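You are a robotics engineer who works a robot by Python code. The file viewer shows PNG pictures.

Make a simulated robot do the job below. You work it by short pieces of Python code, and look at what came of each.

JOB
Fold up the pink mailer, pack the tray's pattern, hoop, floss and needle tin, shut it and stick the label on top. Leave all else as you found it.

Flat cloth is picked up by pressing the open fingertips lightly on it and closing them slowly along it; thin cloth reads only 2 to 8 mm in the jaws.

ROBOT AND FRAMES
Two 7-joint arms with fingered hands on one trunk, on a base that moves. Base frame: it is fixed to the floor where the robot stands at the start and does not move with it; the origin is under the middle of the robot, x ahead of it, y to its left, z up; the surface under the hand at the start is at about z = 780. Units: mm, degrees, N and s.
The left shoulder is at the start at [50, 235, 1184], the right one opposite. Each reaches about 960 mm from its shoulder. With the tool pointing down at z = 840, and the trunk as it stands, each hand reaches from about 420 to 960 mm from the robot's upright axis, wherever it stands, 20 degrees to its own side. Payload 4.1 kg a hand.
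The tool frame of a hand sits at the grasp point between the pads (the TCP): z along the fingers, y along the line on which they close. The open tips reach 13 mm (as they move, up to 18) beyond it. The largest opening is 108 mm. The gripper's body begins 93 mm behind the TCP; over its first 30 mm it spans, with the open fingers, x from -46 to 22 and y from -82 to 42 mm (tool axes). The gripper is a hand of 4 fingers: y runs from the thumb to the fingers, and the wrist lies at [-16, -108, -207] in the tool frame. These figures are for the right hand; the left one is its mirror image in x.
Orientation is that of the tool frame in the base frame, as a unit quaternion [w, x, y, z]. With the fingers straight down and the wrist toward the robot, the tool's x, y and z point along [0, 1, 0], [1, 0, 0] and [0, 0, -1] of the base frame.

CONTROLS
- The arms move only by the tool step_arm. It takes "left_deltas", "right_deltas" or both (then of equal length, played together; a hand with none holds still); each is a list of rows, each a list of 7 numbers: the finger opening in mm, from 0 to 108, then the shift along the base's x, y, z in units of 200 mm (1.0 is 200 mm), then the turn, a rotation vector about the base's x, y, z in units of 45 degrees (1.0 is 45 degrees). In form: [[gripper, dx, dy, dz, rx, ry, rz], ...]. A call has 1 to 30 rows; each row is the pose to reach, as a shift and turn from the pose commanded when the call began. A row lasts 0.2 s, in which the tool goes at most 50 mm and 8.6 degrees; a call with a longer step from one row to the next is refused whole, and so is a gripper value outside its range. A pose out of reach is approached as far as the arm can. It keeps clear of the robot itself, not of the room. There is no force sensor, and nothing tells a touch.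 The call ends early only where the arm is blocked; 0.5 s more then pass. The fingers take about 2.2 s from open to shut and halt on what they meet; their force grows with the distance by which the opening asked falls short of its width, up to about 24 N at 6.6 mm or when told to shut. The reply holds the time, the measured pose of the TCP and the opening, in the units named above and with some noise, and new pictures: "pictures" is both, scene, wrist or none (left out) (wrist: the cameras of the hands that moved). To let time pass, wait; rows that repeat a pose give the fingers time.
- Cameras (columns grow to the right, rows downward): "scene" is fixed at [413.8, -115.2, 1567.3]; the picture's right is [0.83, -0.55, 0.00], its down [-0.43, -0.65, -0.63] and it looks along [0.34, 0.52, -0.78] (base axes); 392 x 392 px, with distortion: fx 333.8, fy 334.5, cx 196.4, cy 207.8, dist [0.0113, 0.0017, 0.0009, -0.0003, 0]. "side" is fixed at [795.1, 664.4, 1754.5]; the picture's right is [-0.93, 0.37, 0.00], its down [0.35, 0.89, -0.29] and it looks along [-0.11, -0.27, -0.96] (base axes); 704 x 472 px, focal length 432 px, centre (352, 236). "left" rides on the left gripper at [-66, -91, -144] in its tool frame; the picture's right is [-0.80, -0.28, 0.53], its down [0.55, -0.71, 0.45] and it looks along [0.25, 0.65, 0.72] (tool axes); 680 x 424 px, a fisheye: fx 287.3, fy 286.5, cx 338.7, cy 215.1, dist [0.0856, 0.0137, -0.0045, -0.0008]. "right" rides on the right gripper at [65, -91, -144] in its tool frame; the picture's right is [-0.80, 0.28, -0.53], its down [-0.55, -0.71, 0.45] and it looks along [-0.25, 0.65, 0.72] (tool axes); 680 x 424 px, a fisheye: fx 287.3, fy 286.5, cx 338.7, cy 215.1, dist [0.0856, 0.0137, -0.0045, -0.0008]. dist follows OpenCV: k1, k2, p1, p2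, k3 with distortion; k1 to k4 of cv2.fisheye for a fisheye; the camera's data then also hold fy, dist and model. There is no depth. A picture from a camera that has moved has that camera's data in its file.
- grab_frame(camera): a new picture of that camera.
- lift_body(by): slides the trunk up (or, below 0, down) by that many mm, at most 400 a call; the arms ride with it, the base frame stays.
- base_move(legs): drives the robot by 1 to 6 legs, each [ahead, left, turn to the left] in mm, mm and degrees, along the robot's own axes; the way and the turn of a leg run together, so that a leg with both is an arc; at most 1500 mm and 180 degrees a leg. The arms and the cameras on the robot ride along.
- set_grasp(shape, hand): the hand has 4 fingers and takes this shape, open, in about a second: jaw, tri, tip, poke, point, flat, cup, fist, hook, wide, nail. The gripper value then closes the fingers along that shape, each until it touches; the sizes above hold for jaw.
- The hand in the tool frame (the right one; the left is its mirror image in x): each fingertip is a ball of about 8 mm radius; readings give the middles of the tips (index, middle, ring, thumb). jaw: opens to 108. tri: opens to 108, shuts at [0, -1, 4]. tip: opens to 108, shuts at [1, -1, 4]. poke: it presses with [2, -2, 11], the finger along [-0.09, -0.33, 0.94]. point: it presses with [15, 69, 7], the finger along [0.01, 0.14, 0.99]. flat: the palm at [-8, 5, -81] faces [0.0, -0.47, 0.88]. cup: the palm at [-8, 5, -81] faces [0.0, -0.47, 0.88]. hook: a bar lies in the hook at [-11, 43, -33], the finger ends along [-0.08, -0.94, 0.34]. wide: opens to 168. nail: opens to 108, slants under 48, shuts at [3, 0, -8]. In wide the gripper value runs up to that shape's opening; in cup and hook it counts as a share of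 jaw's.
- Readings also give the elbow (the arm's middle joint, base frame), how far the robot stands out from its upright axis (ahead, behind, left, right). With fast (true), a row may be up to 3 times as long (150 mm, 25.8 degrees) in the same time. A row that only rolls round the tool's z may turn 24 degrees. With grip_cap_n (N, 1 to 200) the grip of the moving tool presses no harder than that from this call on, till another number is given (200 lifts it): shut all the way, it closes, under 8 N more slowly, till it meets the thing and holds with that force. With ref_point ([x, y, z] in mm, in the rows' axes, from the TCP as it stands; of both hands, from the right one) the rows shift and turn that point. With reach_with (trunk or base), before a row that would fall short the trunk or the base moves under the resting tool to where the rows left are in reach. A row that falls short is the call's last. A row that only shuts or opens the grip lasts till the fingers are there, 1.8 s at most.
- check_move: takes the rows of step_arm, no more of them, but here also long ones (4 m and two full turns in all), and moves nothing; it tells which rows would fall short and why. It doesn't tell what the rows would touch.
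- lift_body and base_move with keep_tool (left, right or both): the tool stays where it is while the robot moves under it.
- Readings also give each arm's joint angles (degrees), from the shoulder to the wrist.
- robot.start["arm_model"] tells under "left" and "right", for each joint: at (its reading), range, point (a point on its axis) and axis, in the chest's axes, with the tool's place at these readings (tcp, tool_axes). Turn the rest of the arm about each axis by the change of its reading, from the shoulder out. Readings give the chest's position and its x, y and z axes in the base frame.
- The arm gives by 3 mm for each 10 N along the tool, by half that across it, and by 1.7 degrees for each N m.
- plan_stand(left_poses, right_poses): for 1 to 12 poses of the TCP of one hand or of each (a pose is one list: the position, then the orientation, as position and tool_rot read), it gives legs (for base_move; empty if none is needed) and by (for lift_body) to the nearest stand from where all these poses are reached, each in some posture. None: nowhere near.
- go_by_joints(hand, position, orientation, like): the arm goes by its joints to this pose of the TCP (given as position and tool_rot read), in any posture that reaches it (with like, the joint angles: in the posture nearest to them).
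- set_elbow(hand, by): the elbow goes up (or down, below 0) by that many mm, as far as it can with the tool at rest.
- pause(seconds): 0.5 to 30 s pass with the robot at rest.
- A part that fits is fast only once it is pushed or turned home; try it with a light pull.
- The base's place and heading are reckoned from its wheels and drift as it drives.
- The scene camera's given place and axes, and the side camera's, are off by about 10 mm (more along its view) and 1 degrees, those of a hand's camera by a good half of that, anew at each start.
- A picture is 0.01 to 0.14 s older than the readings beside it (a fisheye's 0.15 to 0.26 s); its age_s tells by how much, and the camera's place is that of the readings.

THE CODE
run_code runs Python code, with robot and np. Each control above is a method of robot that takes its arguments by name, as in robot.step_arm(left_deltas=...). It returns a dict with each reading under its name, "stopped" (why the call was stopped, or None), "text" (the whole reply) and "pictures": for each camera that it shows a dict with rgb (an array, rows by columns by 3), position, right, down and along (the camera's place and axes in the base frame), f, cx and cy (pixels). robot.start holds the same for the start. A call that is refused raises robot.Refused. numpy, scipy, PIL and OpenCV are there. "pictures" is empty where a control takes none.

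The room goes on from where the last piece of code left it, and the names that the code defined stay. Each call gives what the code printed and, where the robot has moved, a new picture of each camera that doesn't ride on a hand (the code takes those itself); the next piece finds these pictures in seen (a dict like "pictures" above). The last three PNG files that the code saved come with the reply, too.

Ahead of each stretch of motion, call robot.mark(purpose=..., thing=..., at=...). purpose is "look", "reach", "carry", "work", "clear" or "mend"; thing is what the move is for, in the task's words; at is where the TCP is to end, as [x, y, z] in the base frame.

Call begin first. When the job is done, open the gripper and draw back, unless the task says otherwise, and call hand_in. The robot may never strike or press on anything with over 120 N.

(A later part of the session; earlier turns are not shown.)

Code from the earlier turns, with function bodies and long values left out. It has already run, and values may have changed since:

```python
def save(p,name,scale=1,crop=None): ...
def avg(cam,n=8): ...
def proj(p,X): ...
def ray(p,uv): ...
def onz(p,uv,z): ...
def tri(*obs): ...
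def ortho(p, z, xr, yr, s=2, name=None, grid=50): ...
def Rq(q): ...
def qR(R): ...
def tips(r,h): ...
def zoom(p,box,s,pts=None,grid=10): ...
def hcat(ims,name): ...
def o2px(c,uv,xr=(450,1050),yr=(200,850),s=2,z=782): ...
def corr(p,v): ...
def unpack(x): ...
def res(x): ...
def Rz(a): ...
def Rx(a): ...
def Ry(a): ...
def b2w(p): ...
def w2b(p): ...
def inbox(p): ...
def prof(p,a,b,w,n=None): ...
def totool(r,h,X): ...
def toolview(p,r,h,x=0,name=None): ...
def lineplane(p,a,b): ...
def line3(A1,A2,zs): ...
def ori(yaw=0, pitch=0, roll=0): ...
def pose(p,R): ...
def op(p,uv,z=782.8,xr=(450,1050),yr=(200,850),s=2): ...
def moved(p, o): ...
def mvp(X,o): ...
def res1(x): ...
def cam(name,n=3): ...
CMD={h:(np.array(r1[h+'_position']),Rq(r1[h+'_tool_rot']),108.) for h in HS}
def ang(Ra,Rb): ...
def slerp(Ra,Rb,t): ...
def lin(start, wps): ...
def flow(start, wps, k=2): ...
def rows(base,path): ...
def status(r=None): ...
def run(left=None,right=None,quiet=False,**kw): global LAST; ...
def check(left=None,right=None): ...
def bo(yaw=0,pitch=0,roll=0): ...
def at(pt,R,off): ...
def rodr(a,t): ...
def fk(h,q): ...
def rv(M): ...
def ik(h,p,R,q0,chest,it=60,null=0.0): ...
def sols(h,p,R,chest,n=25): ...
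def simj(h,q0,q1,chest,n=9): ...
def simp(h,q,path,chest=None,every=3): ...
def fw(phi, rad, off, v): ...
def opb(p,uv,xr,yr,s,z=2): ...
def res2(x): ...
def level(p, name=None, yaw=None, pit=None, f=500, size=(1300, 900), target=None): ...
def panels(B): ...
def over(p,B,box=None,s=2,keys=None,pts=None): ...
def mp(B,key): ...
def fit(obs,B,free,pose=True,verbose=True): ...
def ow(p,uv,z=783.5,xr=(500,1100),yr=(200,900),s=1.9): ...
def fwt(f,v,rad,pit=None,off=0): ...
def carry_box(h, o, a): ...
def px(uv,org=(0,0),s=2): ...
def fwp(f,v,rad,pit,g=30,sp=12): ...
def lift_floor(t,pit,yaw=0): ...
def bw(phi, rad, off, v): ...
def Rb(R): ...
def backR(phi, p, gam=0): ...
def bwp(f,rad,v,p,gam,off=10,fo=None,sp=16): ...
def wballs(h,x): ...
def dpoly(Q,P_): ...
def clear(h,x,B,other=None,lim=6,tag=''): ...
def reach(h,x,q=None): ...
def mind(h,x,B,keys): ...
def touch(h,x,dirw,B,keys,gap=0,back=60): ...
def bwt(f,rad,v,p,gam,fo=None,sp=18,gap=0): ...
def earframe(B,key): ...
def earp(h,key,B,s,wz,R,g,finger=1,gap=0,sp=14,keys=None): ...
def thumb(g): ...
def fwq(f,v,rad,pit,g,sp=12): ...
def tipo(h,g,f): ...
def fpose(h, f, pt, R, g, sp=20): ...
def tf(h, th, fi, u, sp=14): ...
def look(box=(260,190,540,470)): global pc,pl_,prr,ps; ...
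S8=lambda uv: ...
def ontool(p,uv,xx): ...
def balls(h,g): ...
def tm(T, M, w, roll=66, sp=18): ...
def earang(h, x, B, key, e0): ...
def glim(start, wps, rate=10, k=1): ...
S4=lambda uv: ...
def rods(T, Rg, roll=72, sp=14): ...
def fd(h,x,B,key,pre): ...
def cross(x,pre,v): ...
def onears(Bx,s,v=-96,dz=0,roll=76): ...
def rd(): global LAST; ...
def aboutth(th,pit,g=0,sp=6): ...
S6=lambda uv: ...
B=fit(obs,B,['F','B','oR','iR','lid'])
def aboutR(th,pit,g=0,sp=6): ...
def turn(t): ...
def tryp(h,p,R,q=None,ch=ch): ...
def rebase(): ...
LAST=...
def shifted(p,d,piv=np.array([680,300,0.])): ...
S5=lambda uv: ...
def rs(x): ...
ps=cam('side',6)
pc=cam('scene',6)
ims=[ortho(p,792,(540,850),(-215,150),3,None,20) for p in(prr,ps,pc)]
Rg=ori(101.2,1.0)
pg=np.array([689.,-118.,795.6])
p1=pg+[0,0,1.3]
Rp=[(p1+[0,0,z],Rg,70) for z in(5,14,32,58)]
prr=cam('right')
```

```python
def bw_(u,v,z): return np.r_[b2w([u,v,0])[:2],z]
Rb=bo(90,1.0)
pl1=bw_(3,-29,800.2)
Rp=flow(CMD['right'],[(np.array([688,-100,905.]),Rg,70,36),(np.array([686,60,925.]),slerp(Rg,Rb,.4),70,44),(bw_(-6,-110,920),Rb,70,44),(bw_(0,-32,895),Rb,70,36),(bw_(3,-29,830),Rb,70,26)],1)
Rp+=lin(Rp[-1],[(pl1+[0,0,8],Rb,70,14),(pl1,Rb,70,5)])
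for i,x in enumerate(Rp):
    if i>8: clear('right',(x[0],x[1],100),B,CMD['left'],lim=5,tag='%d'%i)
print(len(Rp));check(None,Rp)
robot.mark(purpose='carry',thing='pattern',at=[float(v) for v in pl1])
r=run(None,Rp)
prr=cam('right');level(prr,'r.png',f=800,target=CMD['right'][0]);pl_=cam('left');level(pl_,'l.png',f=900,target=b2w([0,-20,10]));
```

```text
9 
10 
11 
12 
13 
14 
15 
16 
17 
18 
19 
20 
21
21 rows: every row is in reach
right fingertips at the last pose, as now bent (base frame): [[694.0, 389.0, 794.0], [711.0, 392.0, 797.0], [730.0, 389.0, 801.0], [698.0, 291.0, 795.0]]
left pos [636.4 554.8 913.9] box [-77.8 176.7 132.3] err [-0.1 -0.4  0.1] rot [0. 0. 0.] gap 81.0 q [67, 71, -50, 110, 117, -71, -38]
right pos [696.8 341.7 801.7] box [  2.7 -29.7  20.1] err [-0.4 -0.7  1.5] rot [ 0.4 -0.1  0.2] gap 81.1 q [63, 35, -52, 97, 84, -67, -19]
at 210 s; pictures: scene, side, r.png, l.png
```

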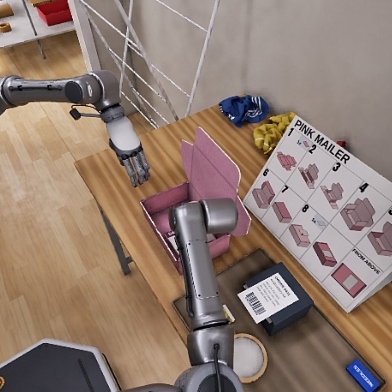

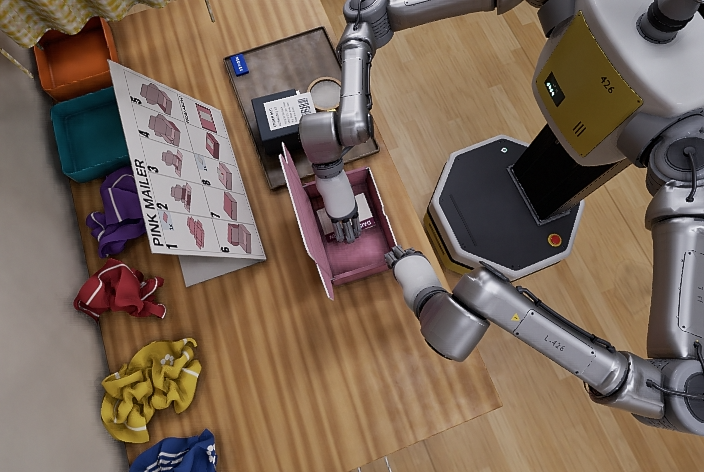

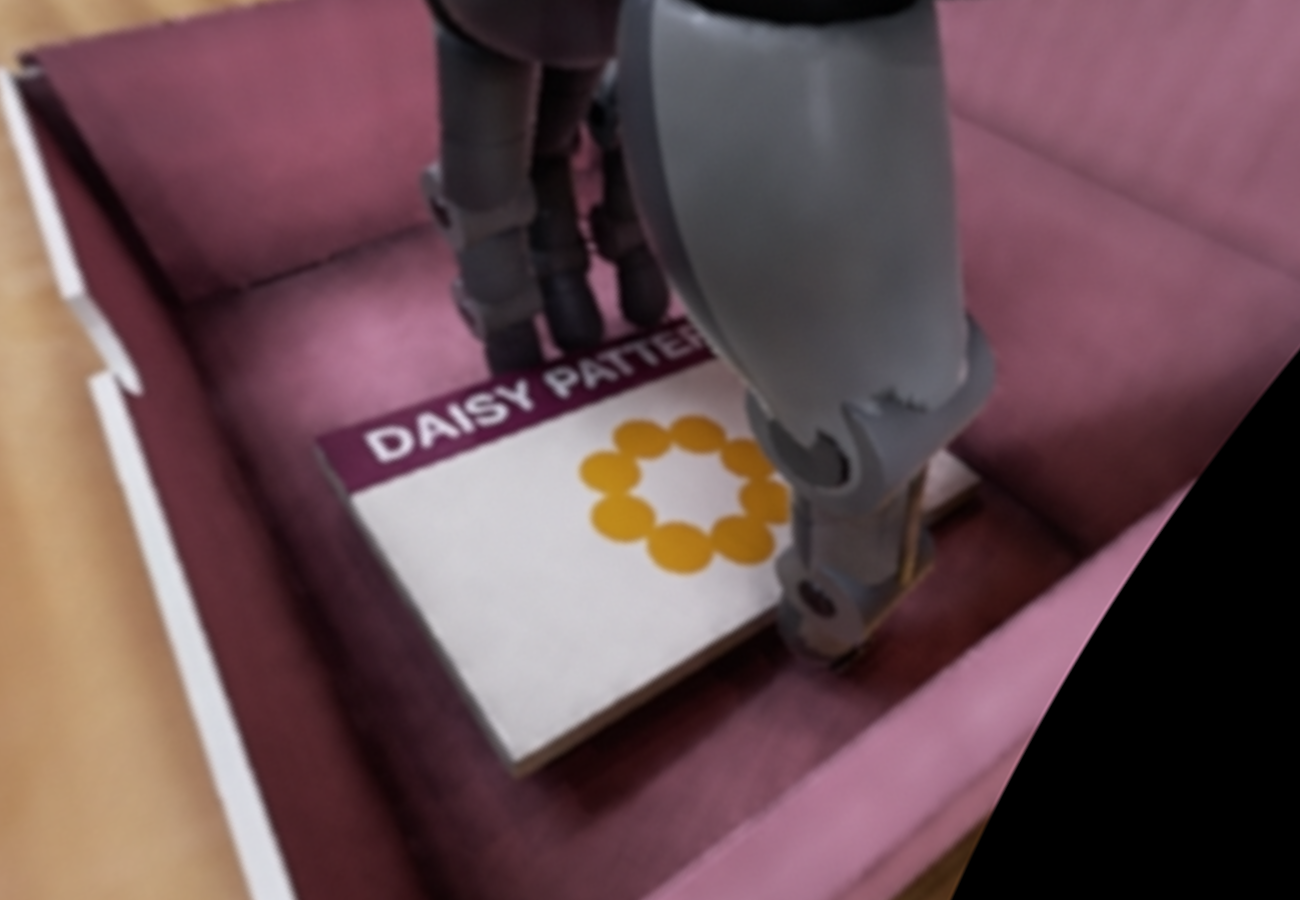

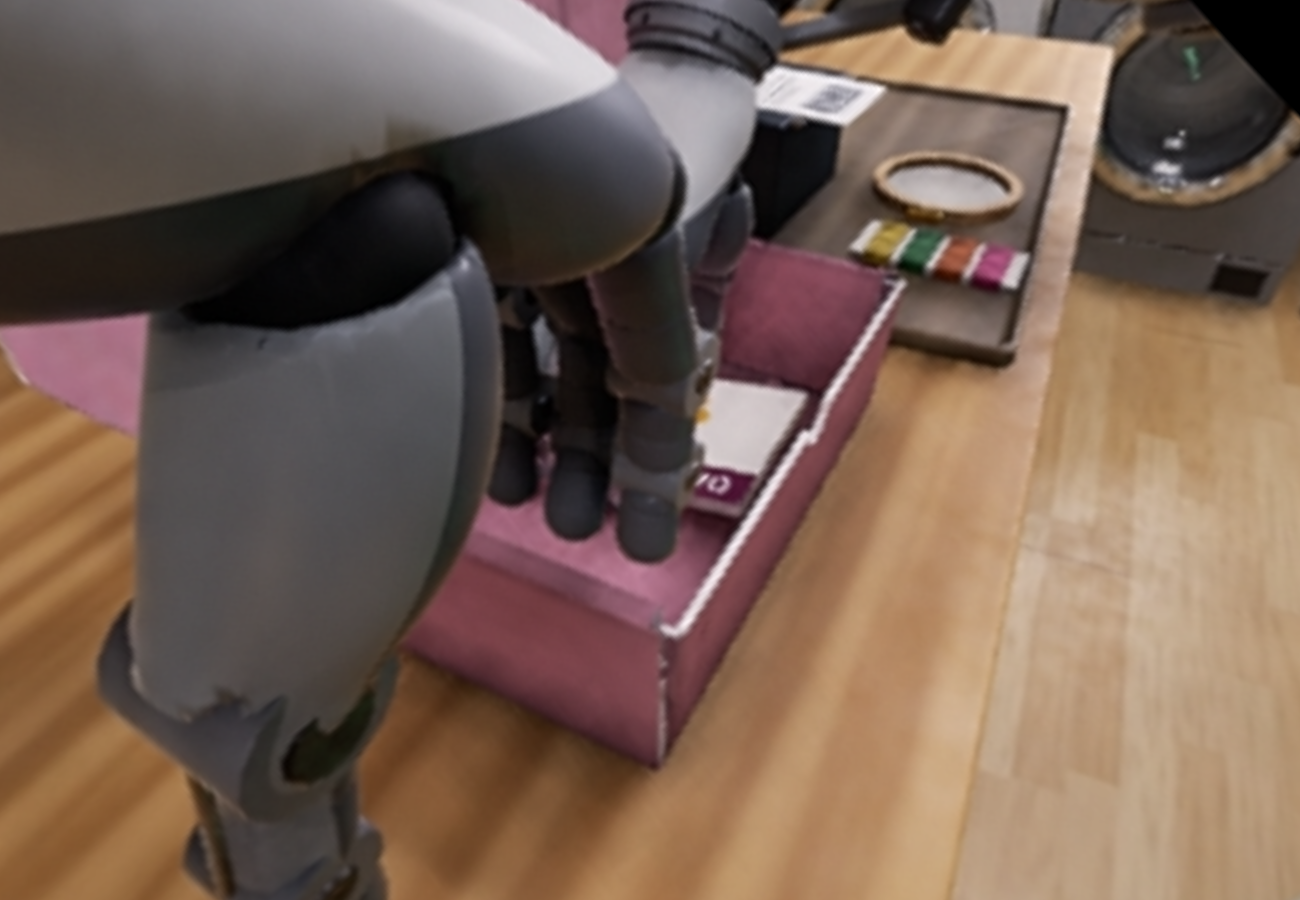

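```python
look()
status()
print(CMD)
save(ps,'a.png',2); save(prr,'b.png',1.5); save(pl_,'c.png',1.5)
import inspect
```

```text
left pos [636.4 554.8 913.9] box [-77.8 176.7 132.3] err [-0.1 -0.4  0.1] rot [0. 0. 0.] gap 81.0 q [67, 71, -50, 110, 117, -71, -38]
right pos [696.8 341.7 801.7] box [  2.7 -29.7  20.1] err [-0.4 -0.7  1.5] rot [ 0.4 -0.1  0.2] gap 81.1 q [63, 35, -52, 97, 84, -67, -19]
{'left': (array([636.5, 555.2, 913.8]), array([[ 1.,  0., -0.],
       [ 0., -1., -0.],
       [-0., -0., -1.]]), 80.0), 'right': (array([697.2, 342.4, 800.2]), array([[-1. ,  0.1,  0. ],
       [ 0.1,  1. ,  0. ],
       [ 0. ,  0. , -1. ]]), 70.0)}
at 210 s; pictures: a.png, b.png, c.png
```

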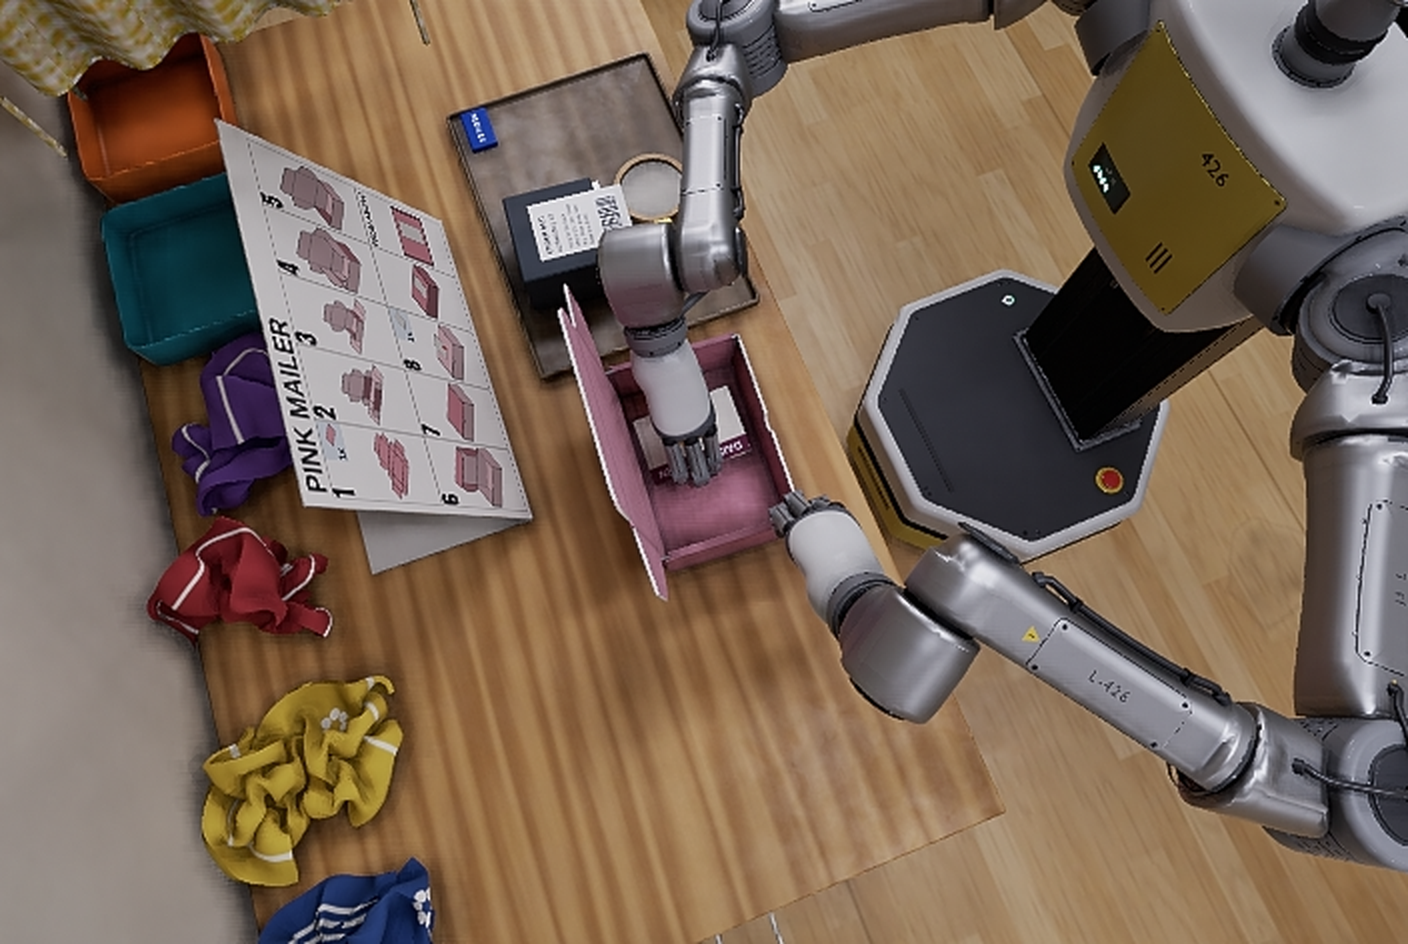

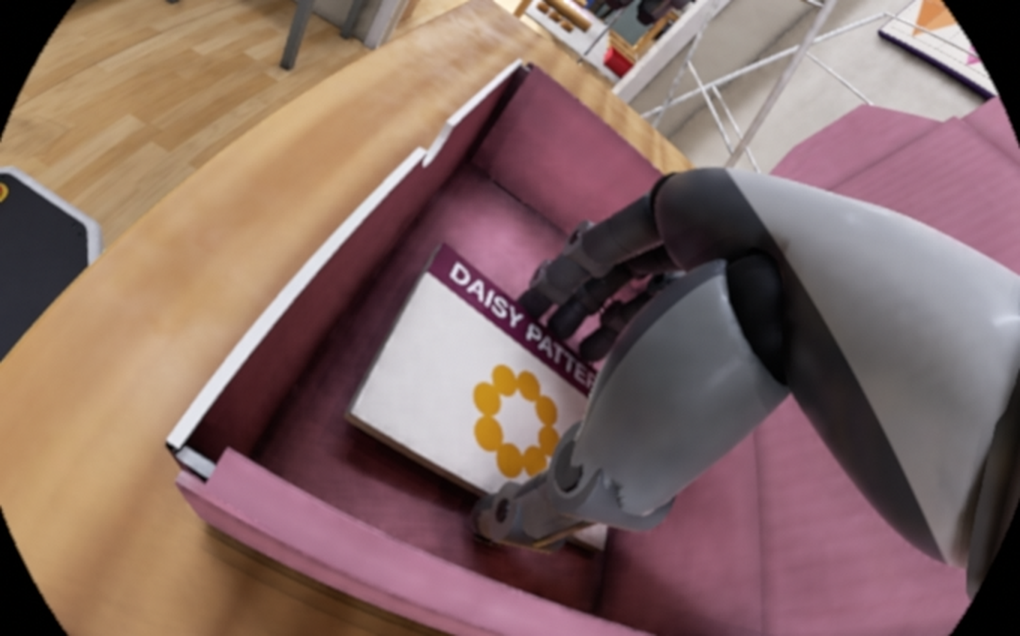

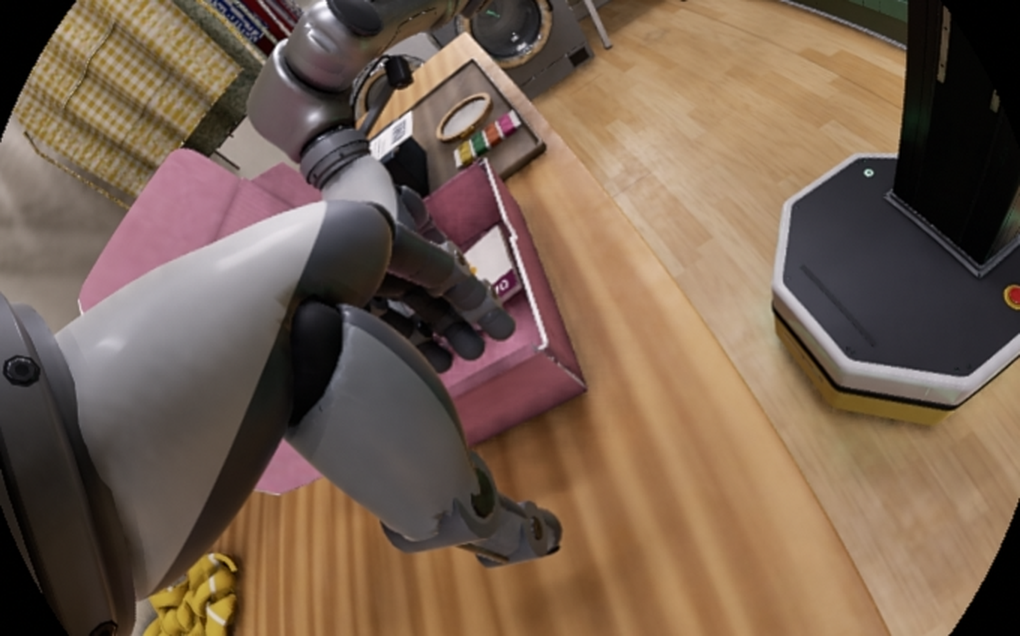

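```python
ortho(prr,796,(600,800),(240,500),3,'a.png',20)
ortho(pl_,797,(530,760),(-80,180),3,'b.png',20)
ortho(ps,797,(530,860),(-220,180),2.5,'c.png',20)
print(tips(LAST,'right'))
```

```text
[[691.9 389.5 798.8]
 [709.  389.9 799.1]
 [728.9 384.2 802.9]
 [697.6 293.8 797.3]]
at 210 s; pictures: a.png, b.png, c.png
```

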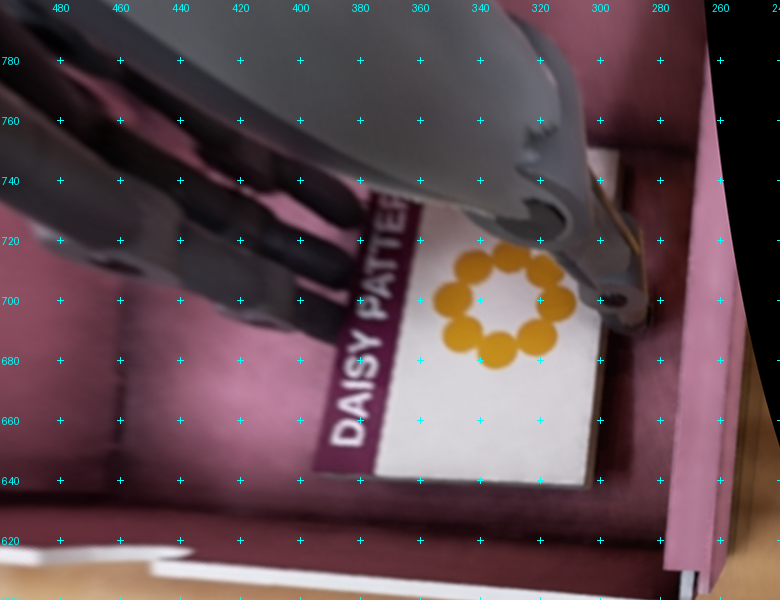

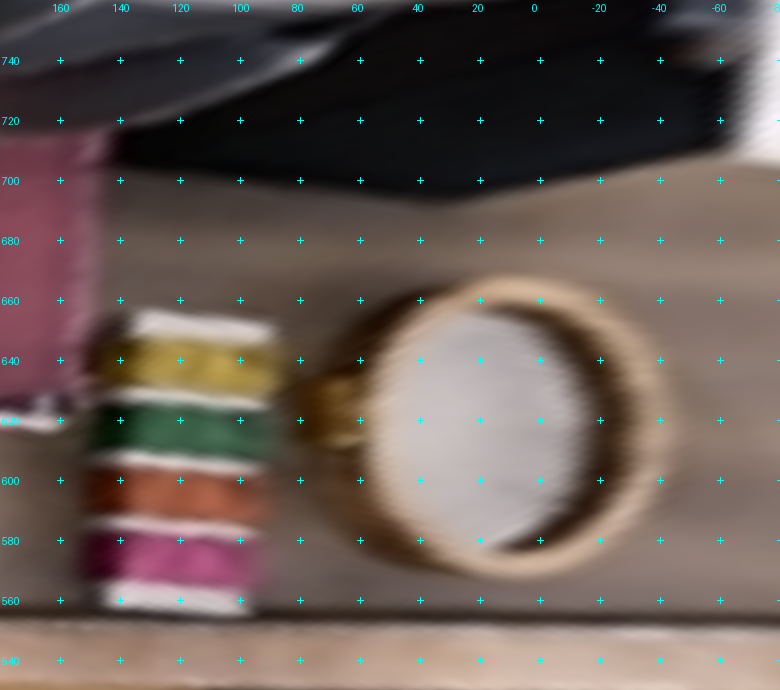

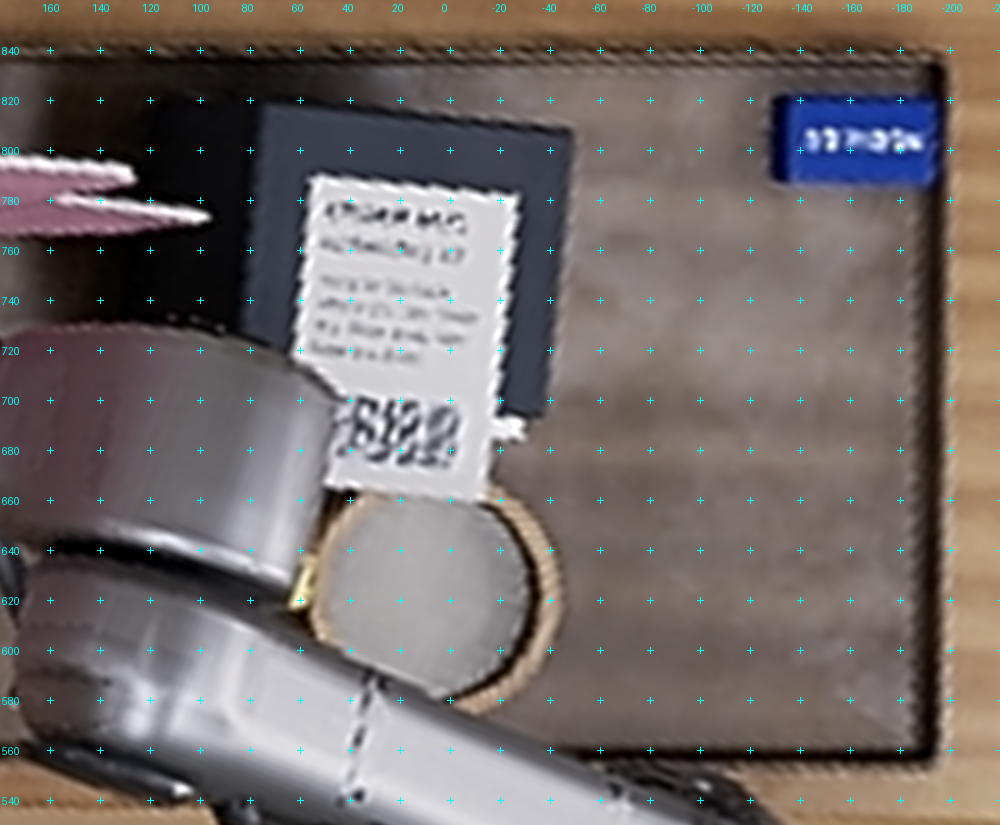

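```python
s=CMD['right'];R1=bo(90,1)
Rh=ori(121,0);hc=np.array([617.5,3.5,0])
ph=hc+8*Rh[:,0]*np.array([1,1,0])
pA=lin(s,[(s[0]+[0,0,-1.5],R1,70,2),(s[0]+[0,0,-1.5],R1,99,5)])
pA+= [pA[-1]]*0
pB=glim(pA[-1],[(s[0]+[-2,0,25],R1,100,14),(bw_(-12,-35,905),R1,108,35),(np.array([640,200,925.]),ori(100),118,45),(np.r_[ph[:2]+[0,15],905],ori(119),122,45),(np.r_[ph[:2],860],Rh,122,25)],10,1)
for x in pB: clear('right',x,B,CMD['left'],12,str(np.round(x[0])))
check(right=pA+pB)
simp('right',np.array(LAST['right_joint angles']),pB)
```

```text
[696. 342. 812.] 
[694. 342. 829.] 
[691. 341. 852.] iR:ttip 10
[686. 339. 878.] 
[680. 330. 900.] 
[671. 303. 910.] 
[661. 269. 915.] 
[650. 234. 920.] 
[641. 199. 923.] 
[634. 163. 921.] 
[628. 126. 917.] 
[622.  89. 913.] 
[617.  52. 909.] 
[612.  22. 900.] 
[611.   7. 882.] 
[611.  -1. 860.] 
18 rows: every row is in reach
right fingertips at the last pose, as now bent (base frame): [[578.0, 33.0, 855.0], [592.0, 44.0, 857.0], [611.0, 51.0, 860.0], [639.0, -41.0, 857.0]]
0 [65, 35, -53, 97, 85, -67, -18] e0.000 mg 47 elbow [488.3 -34.4 959.5]
3 [71, 39, -52, 100, 91, -69, -14] e0.000 mg 44 elbow [ 495.3  -45.1 1005. ]
6 [71, 49, -48, 105, 103, -74, -25] e0.000 mg 39 elbow [ 472.   -99.8 1035. ]
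9 [67, 60, -44, 105, 117, -82, -44] e0.000 mg 33 elbow [ 426.4 -162.1 1049.8]
12 [64, 69, -44, 100, 126, -92, -66] e0.000 mg 23 elbow [ 380.8 -204.6 1063.6]
15 [61, 72, -49, 97, 126, -93, -81] e0.000 mg 22 elbow [ 363.7 -217.2 1061. ]
at 210 s; pictures: scene, side
```

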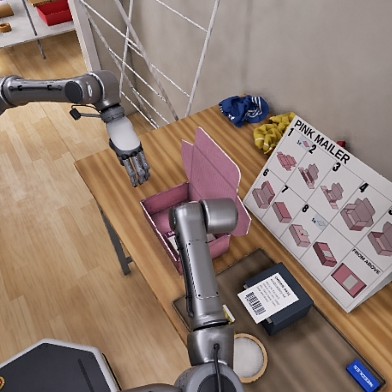

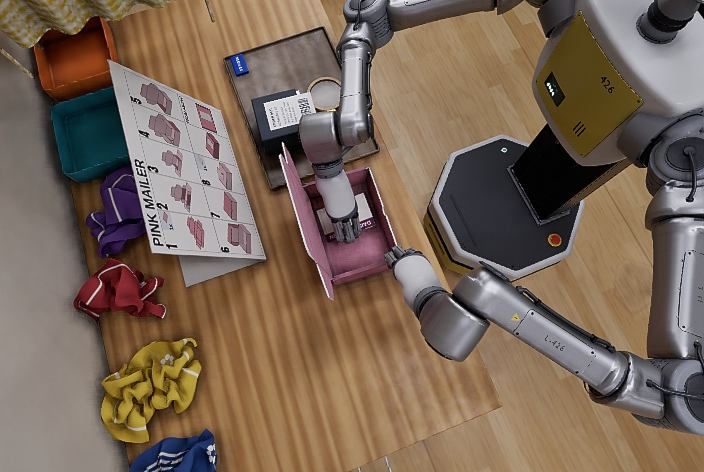

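```python
robot.mark(purpose='carry',thing='pattern',at=[697,342,799])
run(right=[pA[0],(pA[0][0],R1,99),(pA[0][0],R1,99)],quiet=True)
status()
robot.mark(purpose='reach',thing='hoop',at=[610,-1,799])
run(right=pB)
look()
save(prr,'a.png',1.5)
ortho(prr,797,(530,720),(-90,150),4,'b.png',20)
save(ps,'c.png',2)
print(tips(LAST,'right'))
```

```text
left pos [636.4 554.9 913.9] box [-77.8 176.8 132.3] err [-0.1 -0.3  0.1] rot [0. 0. 0.] gap 81.0 q [67, 71, -50, 110, 117, -71, -38]
right pos [697.2 340.3 798.5] box [  3.2 -31.1  16.9] err [ 0.  -2.1 -0.2] rot [ 0.3 -0.1  0.2] gap 100.7 q [63, 35, -52, 97, 84, -67, -19]
left pos [637.2 554.3 913.6] box [-76.9 176.2 132. ] err [ 0.7 -0.9 -0.2] rot [0. 0. 0.] gap 81.0 q [67, 71, -50, 110, 117, -71, -38]
right pos [609.7  -2.1 860.7] box [ -51.3 -380.3   79.1] err [-0.9 -1.5  0.7] rot [ 0.2  0.2 -0.3] gap 122.6 q [51, 66, -31, 97, 120, -102, -75]
[[566.9  51.5 860.4]
 [582.2  60.7 861.3]
 [598.6  71.9 865. ]
 [651.3 -56.6 862.8]]
at 216 s; pictures: scene, side, a.png, b.png, c.png
```

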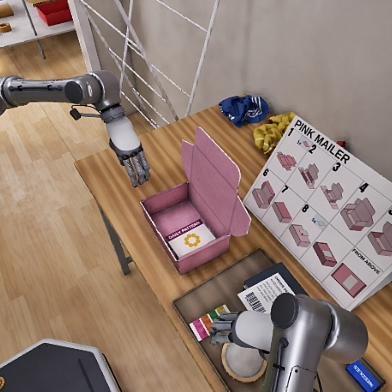

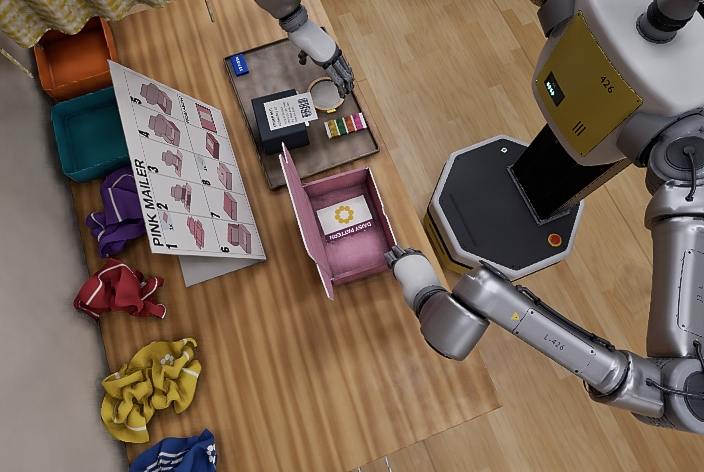

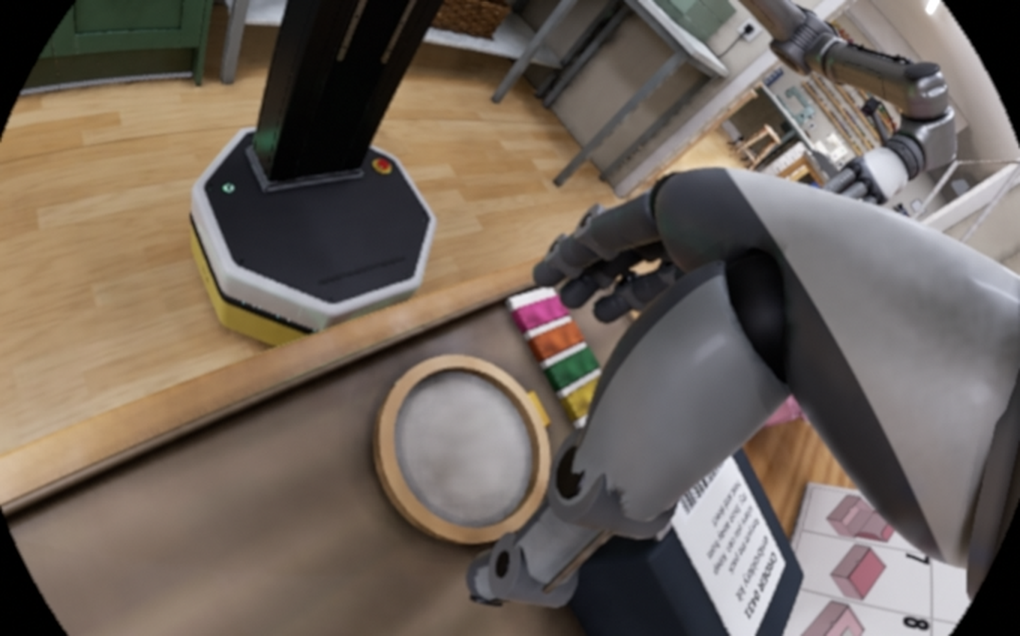

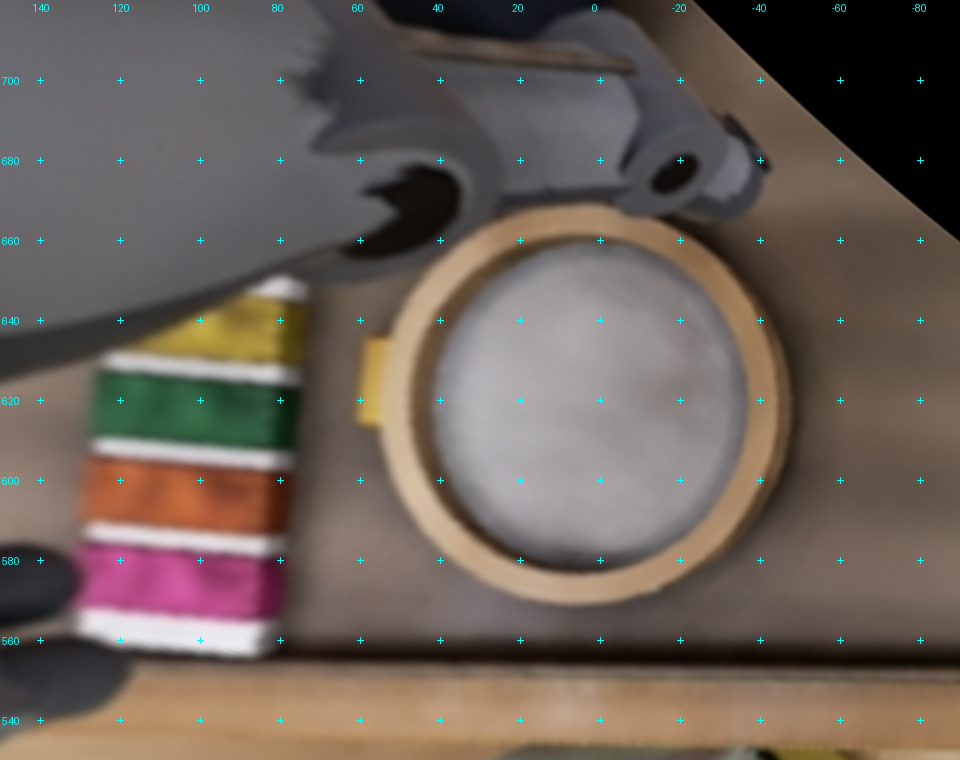

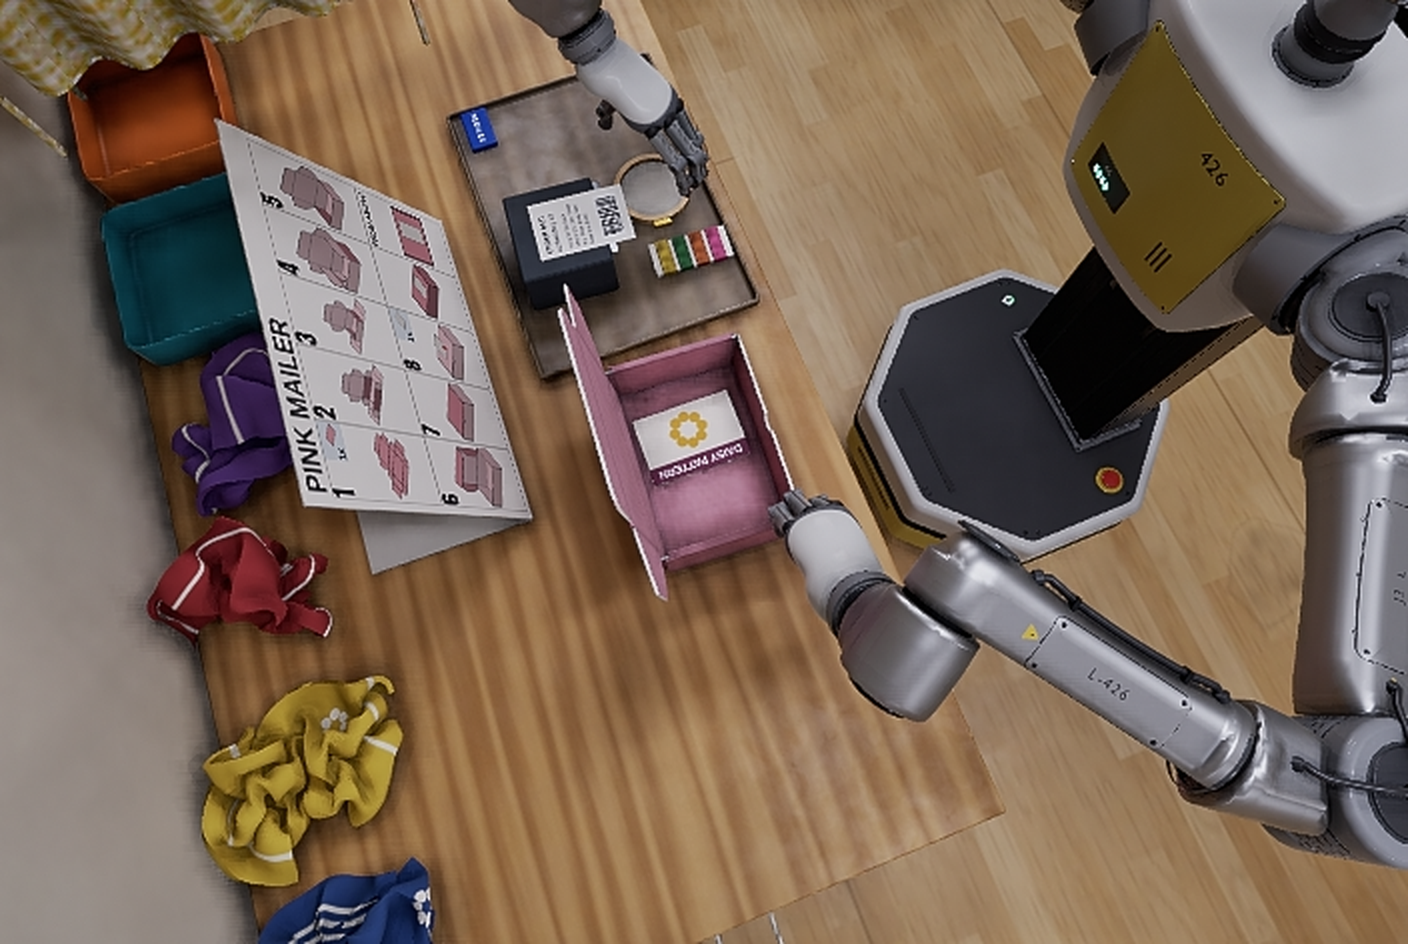

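```python
hc=np.array([619,4,0.]);d=Rh[:,1]
ph=hc+7*Rh[:,0]*np.array([1,1,0])-0.5*d+np.array([0.6,1.0,0])
s=CMD['right']
p1=glim(s,[(np.r_[ph[:2],820],Rh,114,20),(np.r_[ph[:2],804],Rh,114,10),(np.r_[ph[:2],798],Rh,114,6)],10,1)
run(right=p1)
print(tips(LAST,'right'))
prr=cam('right');save(prr,'a.png',1.5)
ortho(prr,797,(530,720),(-90,150),4,'b.png',20)
```

```text
left pos [637.2 554.4 913.5] box [-76.9 176.3 131.9] err [ 0.7 -0.8 -0.3] rot [0. 0. 0.] gap 81.0 q [67, 71, -50, 110, 117, -71, -38]
right pos [613.   -1.5 799.2] box [ -48.  -379.3   17.6] err [-0.9 -2.5  1.2] rot [ 0.2  0.2 -0.3] gap 114.1 q [48, 64, -34, 96, 115, -98, -79]
[[572.7  48.9 797.5]
 [587.7  59.6 798.4]
 [603.9  69.3 800.1]
 [649.9 -48.7 796.8]]
at 217 s; pictures: scene, side, a.png, b.png
```

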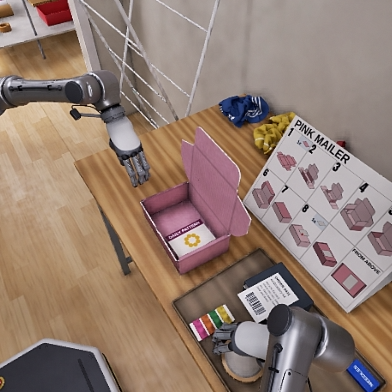

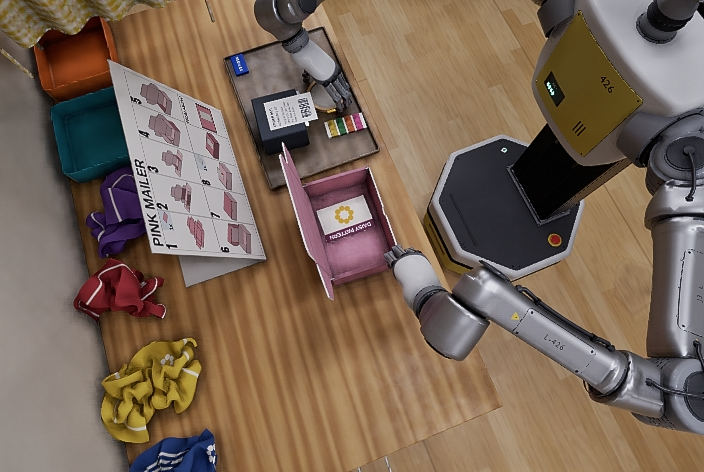

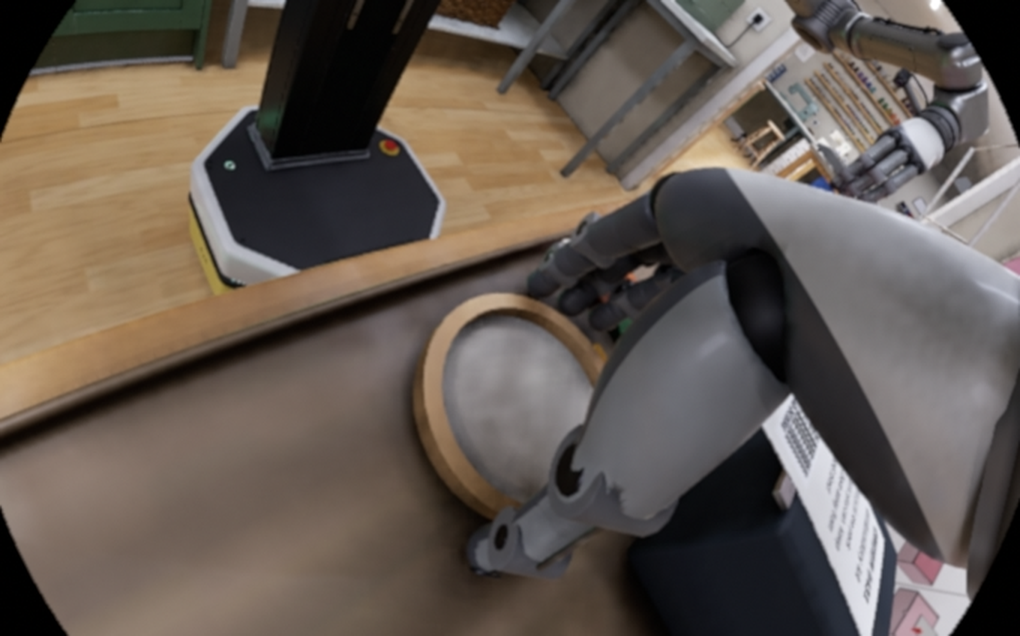

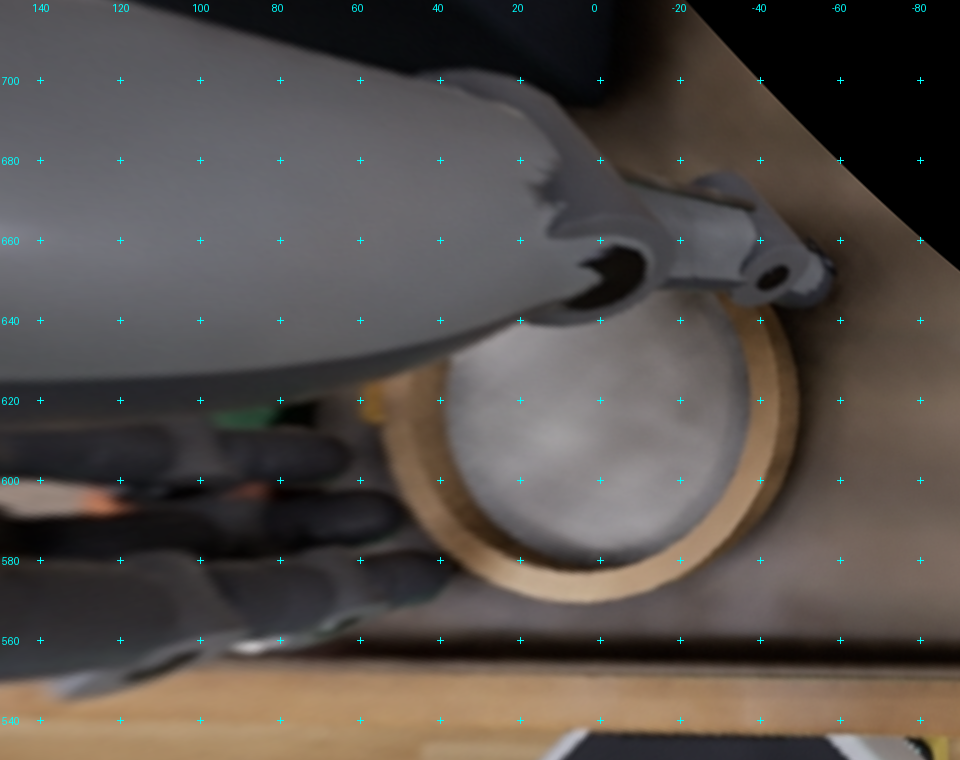

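```python
s=CMD['right'];p=s[0]+[0,1.2,-2.2]
run(right=[(p,Rh,114),(p,Rh,84)],grip_cap_n=10)
print(tips(LAST,'right'))
robot.mark(purpose='carry',thing='hoop',at=[700,348,812])
run(right=lin(CMD['right'],[(p+[0,-1,6],Rh,84,6),(p+[-2,-3,30],Rh,84,12)]))
print(tips(LAST,'right'))
look();save(prr,'a.png',1.5)
ortho(prr,829,(530,720),(-90,150),4,'b.png',20)
ortho(ps,794,(600,800),(230,510),3,'c.png',20)
```

```text
left pos [637.  554.5 913.5] box [-77.1 176.4 131.9] err [ 0.5 -0.7 -0.3] rot [0. 0. 0.] gap 81.0 q [67, 71, -50, 110, 117, -71, -38]
right pos [612.6   0.7 797.5] box [ -48.6 -377.2   15.9] err [-1.3 -1.5  1.7] rot [ 0.5  0.3 -0.3] gap 93.8 q [47, 63, -34, 96, 115, -98, -79]
[[577.3  42.  794. ]
 [591.9  54.6 794.4]
 [608.9  60.4 797.6]
 [644.3 -41.3 794. ]]
left pos [637.2 554.4 913.6] box [-76.9 176.3 132. ] err [ 0.7 -0.8 -0.2] rot [0. 0. 0.] gap 81.0 q [67, 71, -50, 110, 117, -71, -38]
right pos [611.6  -3.1 827. ] box [ -49.3 -381.1   45.4] err [-0.3 -2.3  1.2] rot [ 0.2  0.3 -0.1] gap 93.8 q [49, 65, -33, 96, 117, -100, -77]
[[576.2  38.1 823.3]
 [590.8  50.8 823.6]
 [609.3  55.7 826.4]
 [643.4 -45.  823.7]]
at 220 s; pictures: scene, side, a.png, b.png, c.png
```

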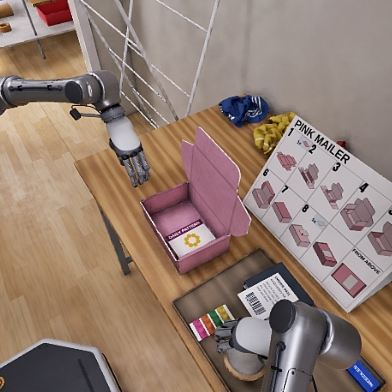

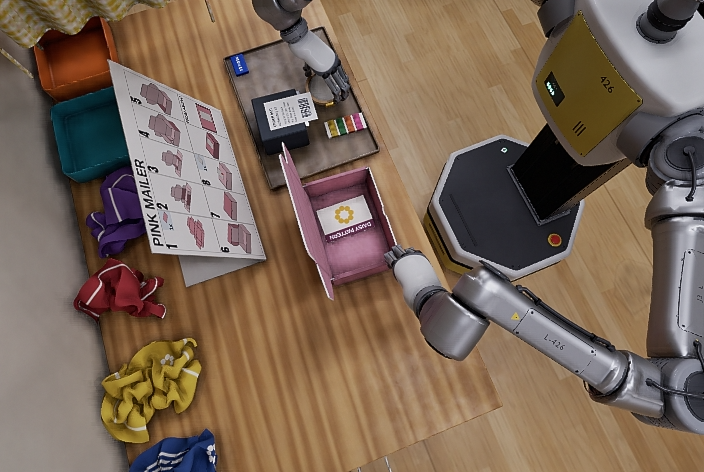

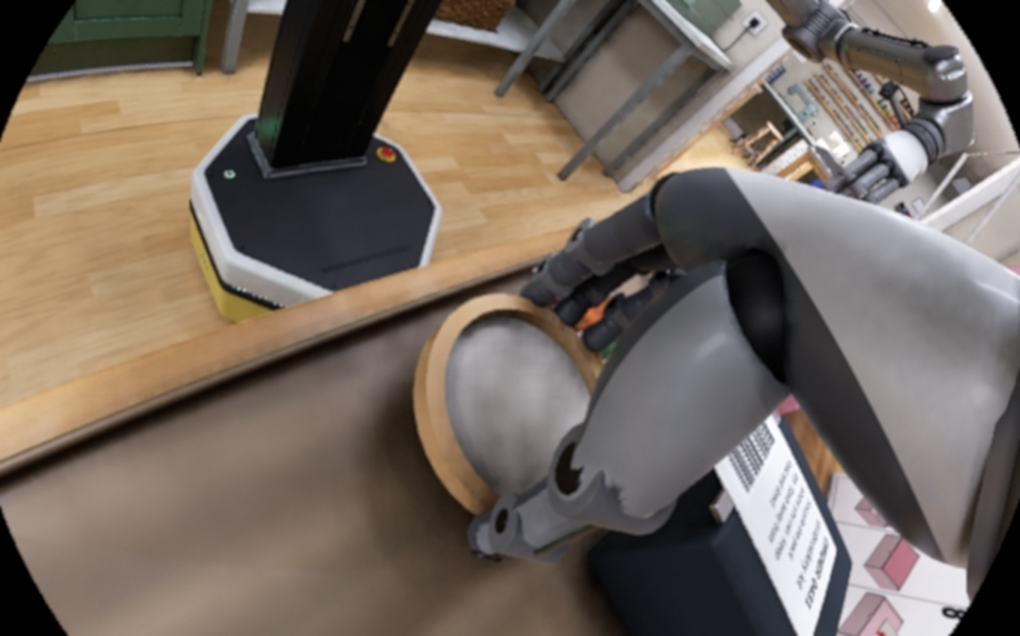

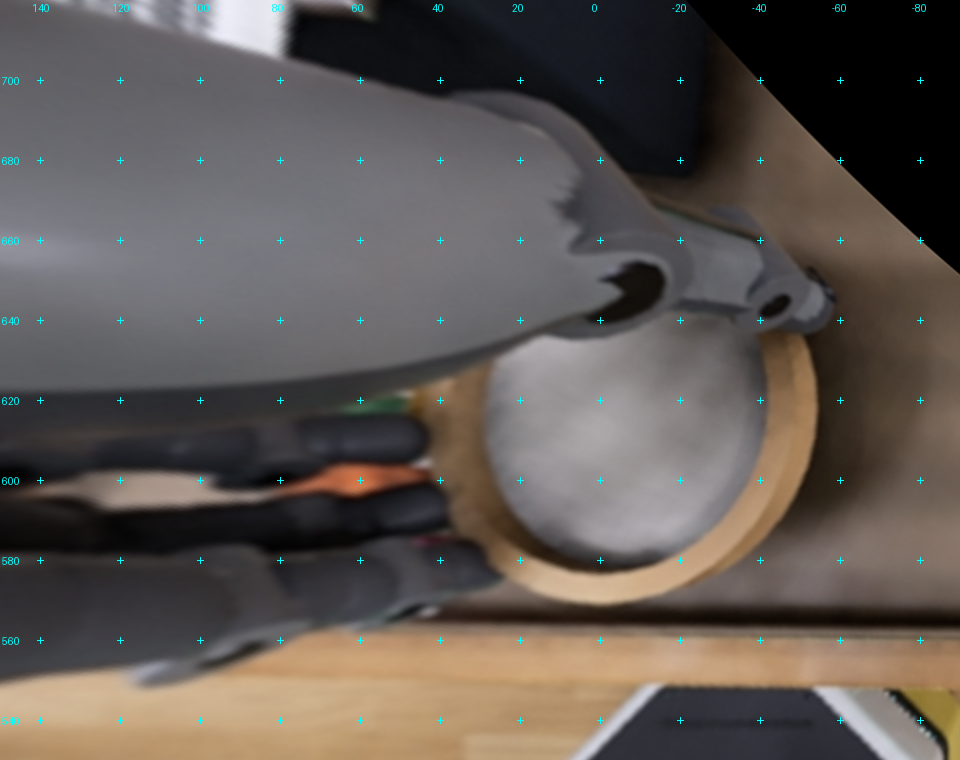

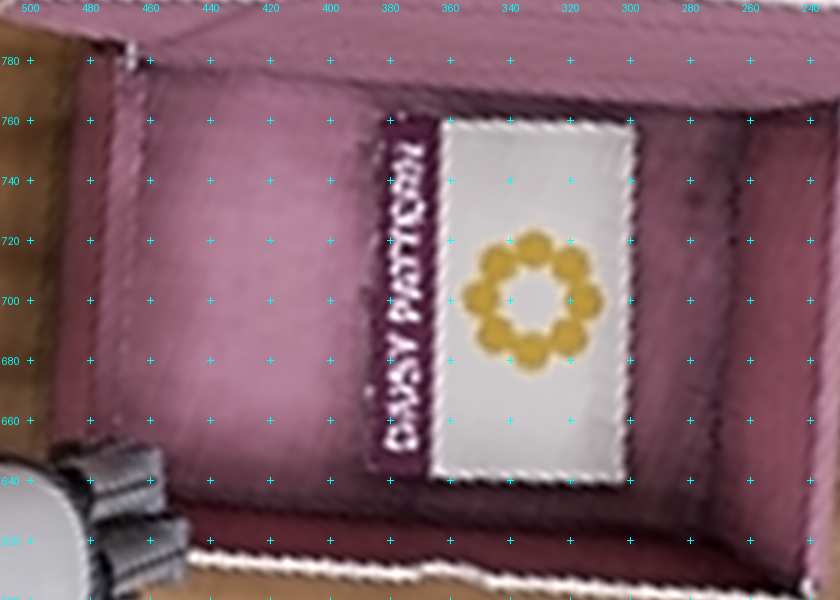

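```python
s=CMD['right'];Rb=bo(90,0)
pp=bw_(-2,-24,0)
pB=flow(s,[(np.array([606,0,885.]),ori(119),84,28),(np.array([612,60,912.]),ori(113),84,40),(np.array([645,220,915.]),ori(95),84,45),(bw_(-10,-28,897),Rb,84,40),(bw_(-3,-24,850),Rb,84,25),(bw_(-2,-24,814),Rb,84,15)],1)
for x in pB: clear('right',x,B,CMD['left'],10,str(np.round(x[0])))
run(right=pB)
look();save(prr,'a.png',1.5)
ortho(prr,815,(600,800),(230,510),3,'b.png',20)
save(pl_,'c.png',1.5)
```

```text
[610.  -1. 846.] 
[608.  -0. 865.] 
[607.   7. 883.] 
[609.  30. 898.] 
[613.  62. 909.] 
[620. 100. 913.] 
[628. 140. 914.] 
[637. 180. 914.] 
[645. 218. 914.] 
[655. 251. 910.] 
[665. 282. 906.] 
[675. 313. 902.] 
[683. 337. 892.] 
[688. 346. 874.] 
[691. 348. 853.] 
[692. 348. 838.] 
[692. 348. 826.] 
[693. 348. 814.] 
left pos [637.6 555.4 912.5] box [-76.6 177.4 130.9] err [ 1.1  0.2 -1.3] rot [0. 0. 0.] gap 81.0 q [67, 71, -50, 110, 117, -71, -37]
right pos [692.6 344.5 813.8] box [ -1.8 -27.3  32.2] err [-0.1 -3.3 -0.2] rot [ 0.2 -0.1  0.2] gap 94.6 q [66, 35, -52, 98, 85, -68, -17]
at 225 s; pictures: scene, side, a.png, b.png, c.png
```

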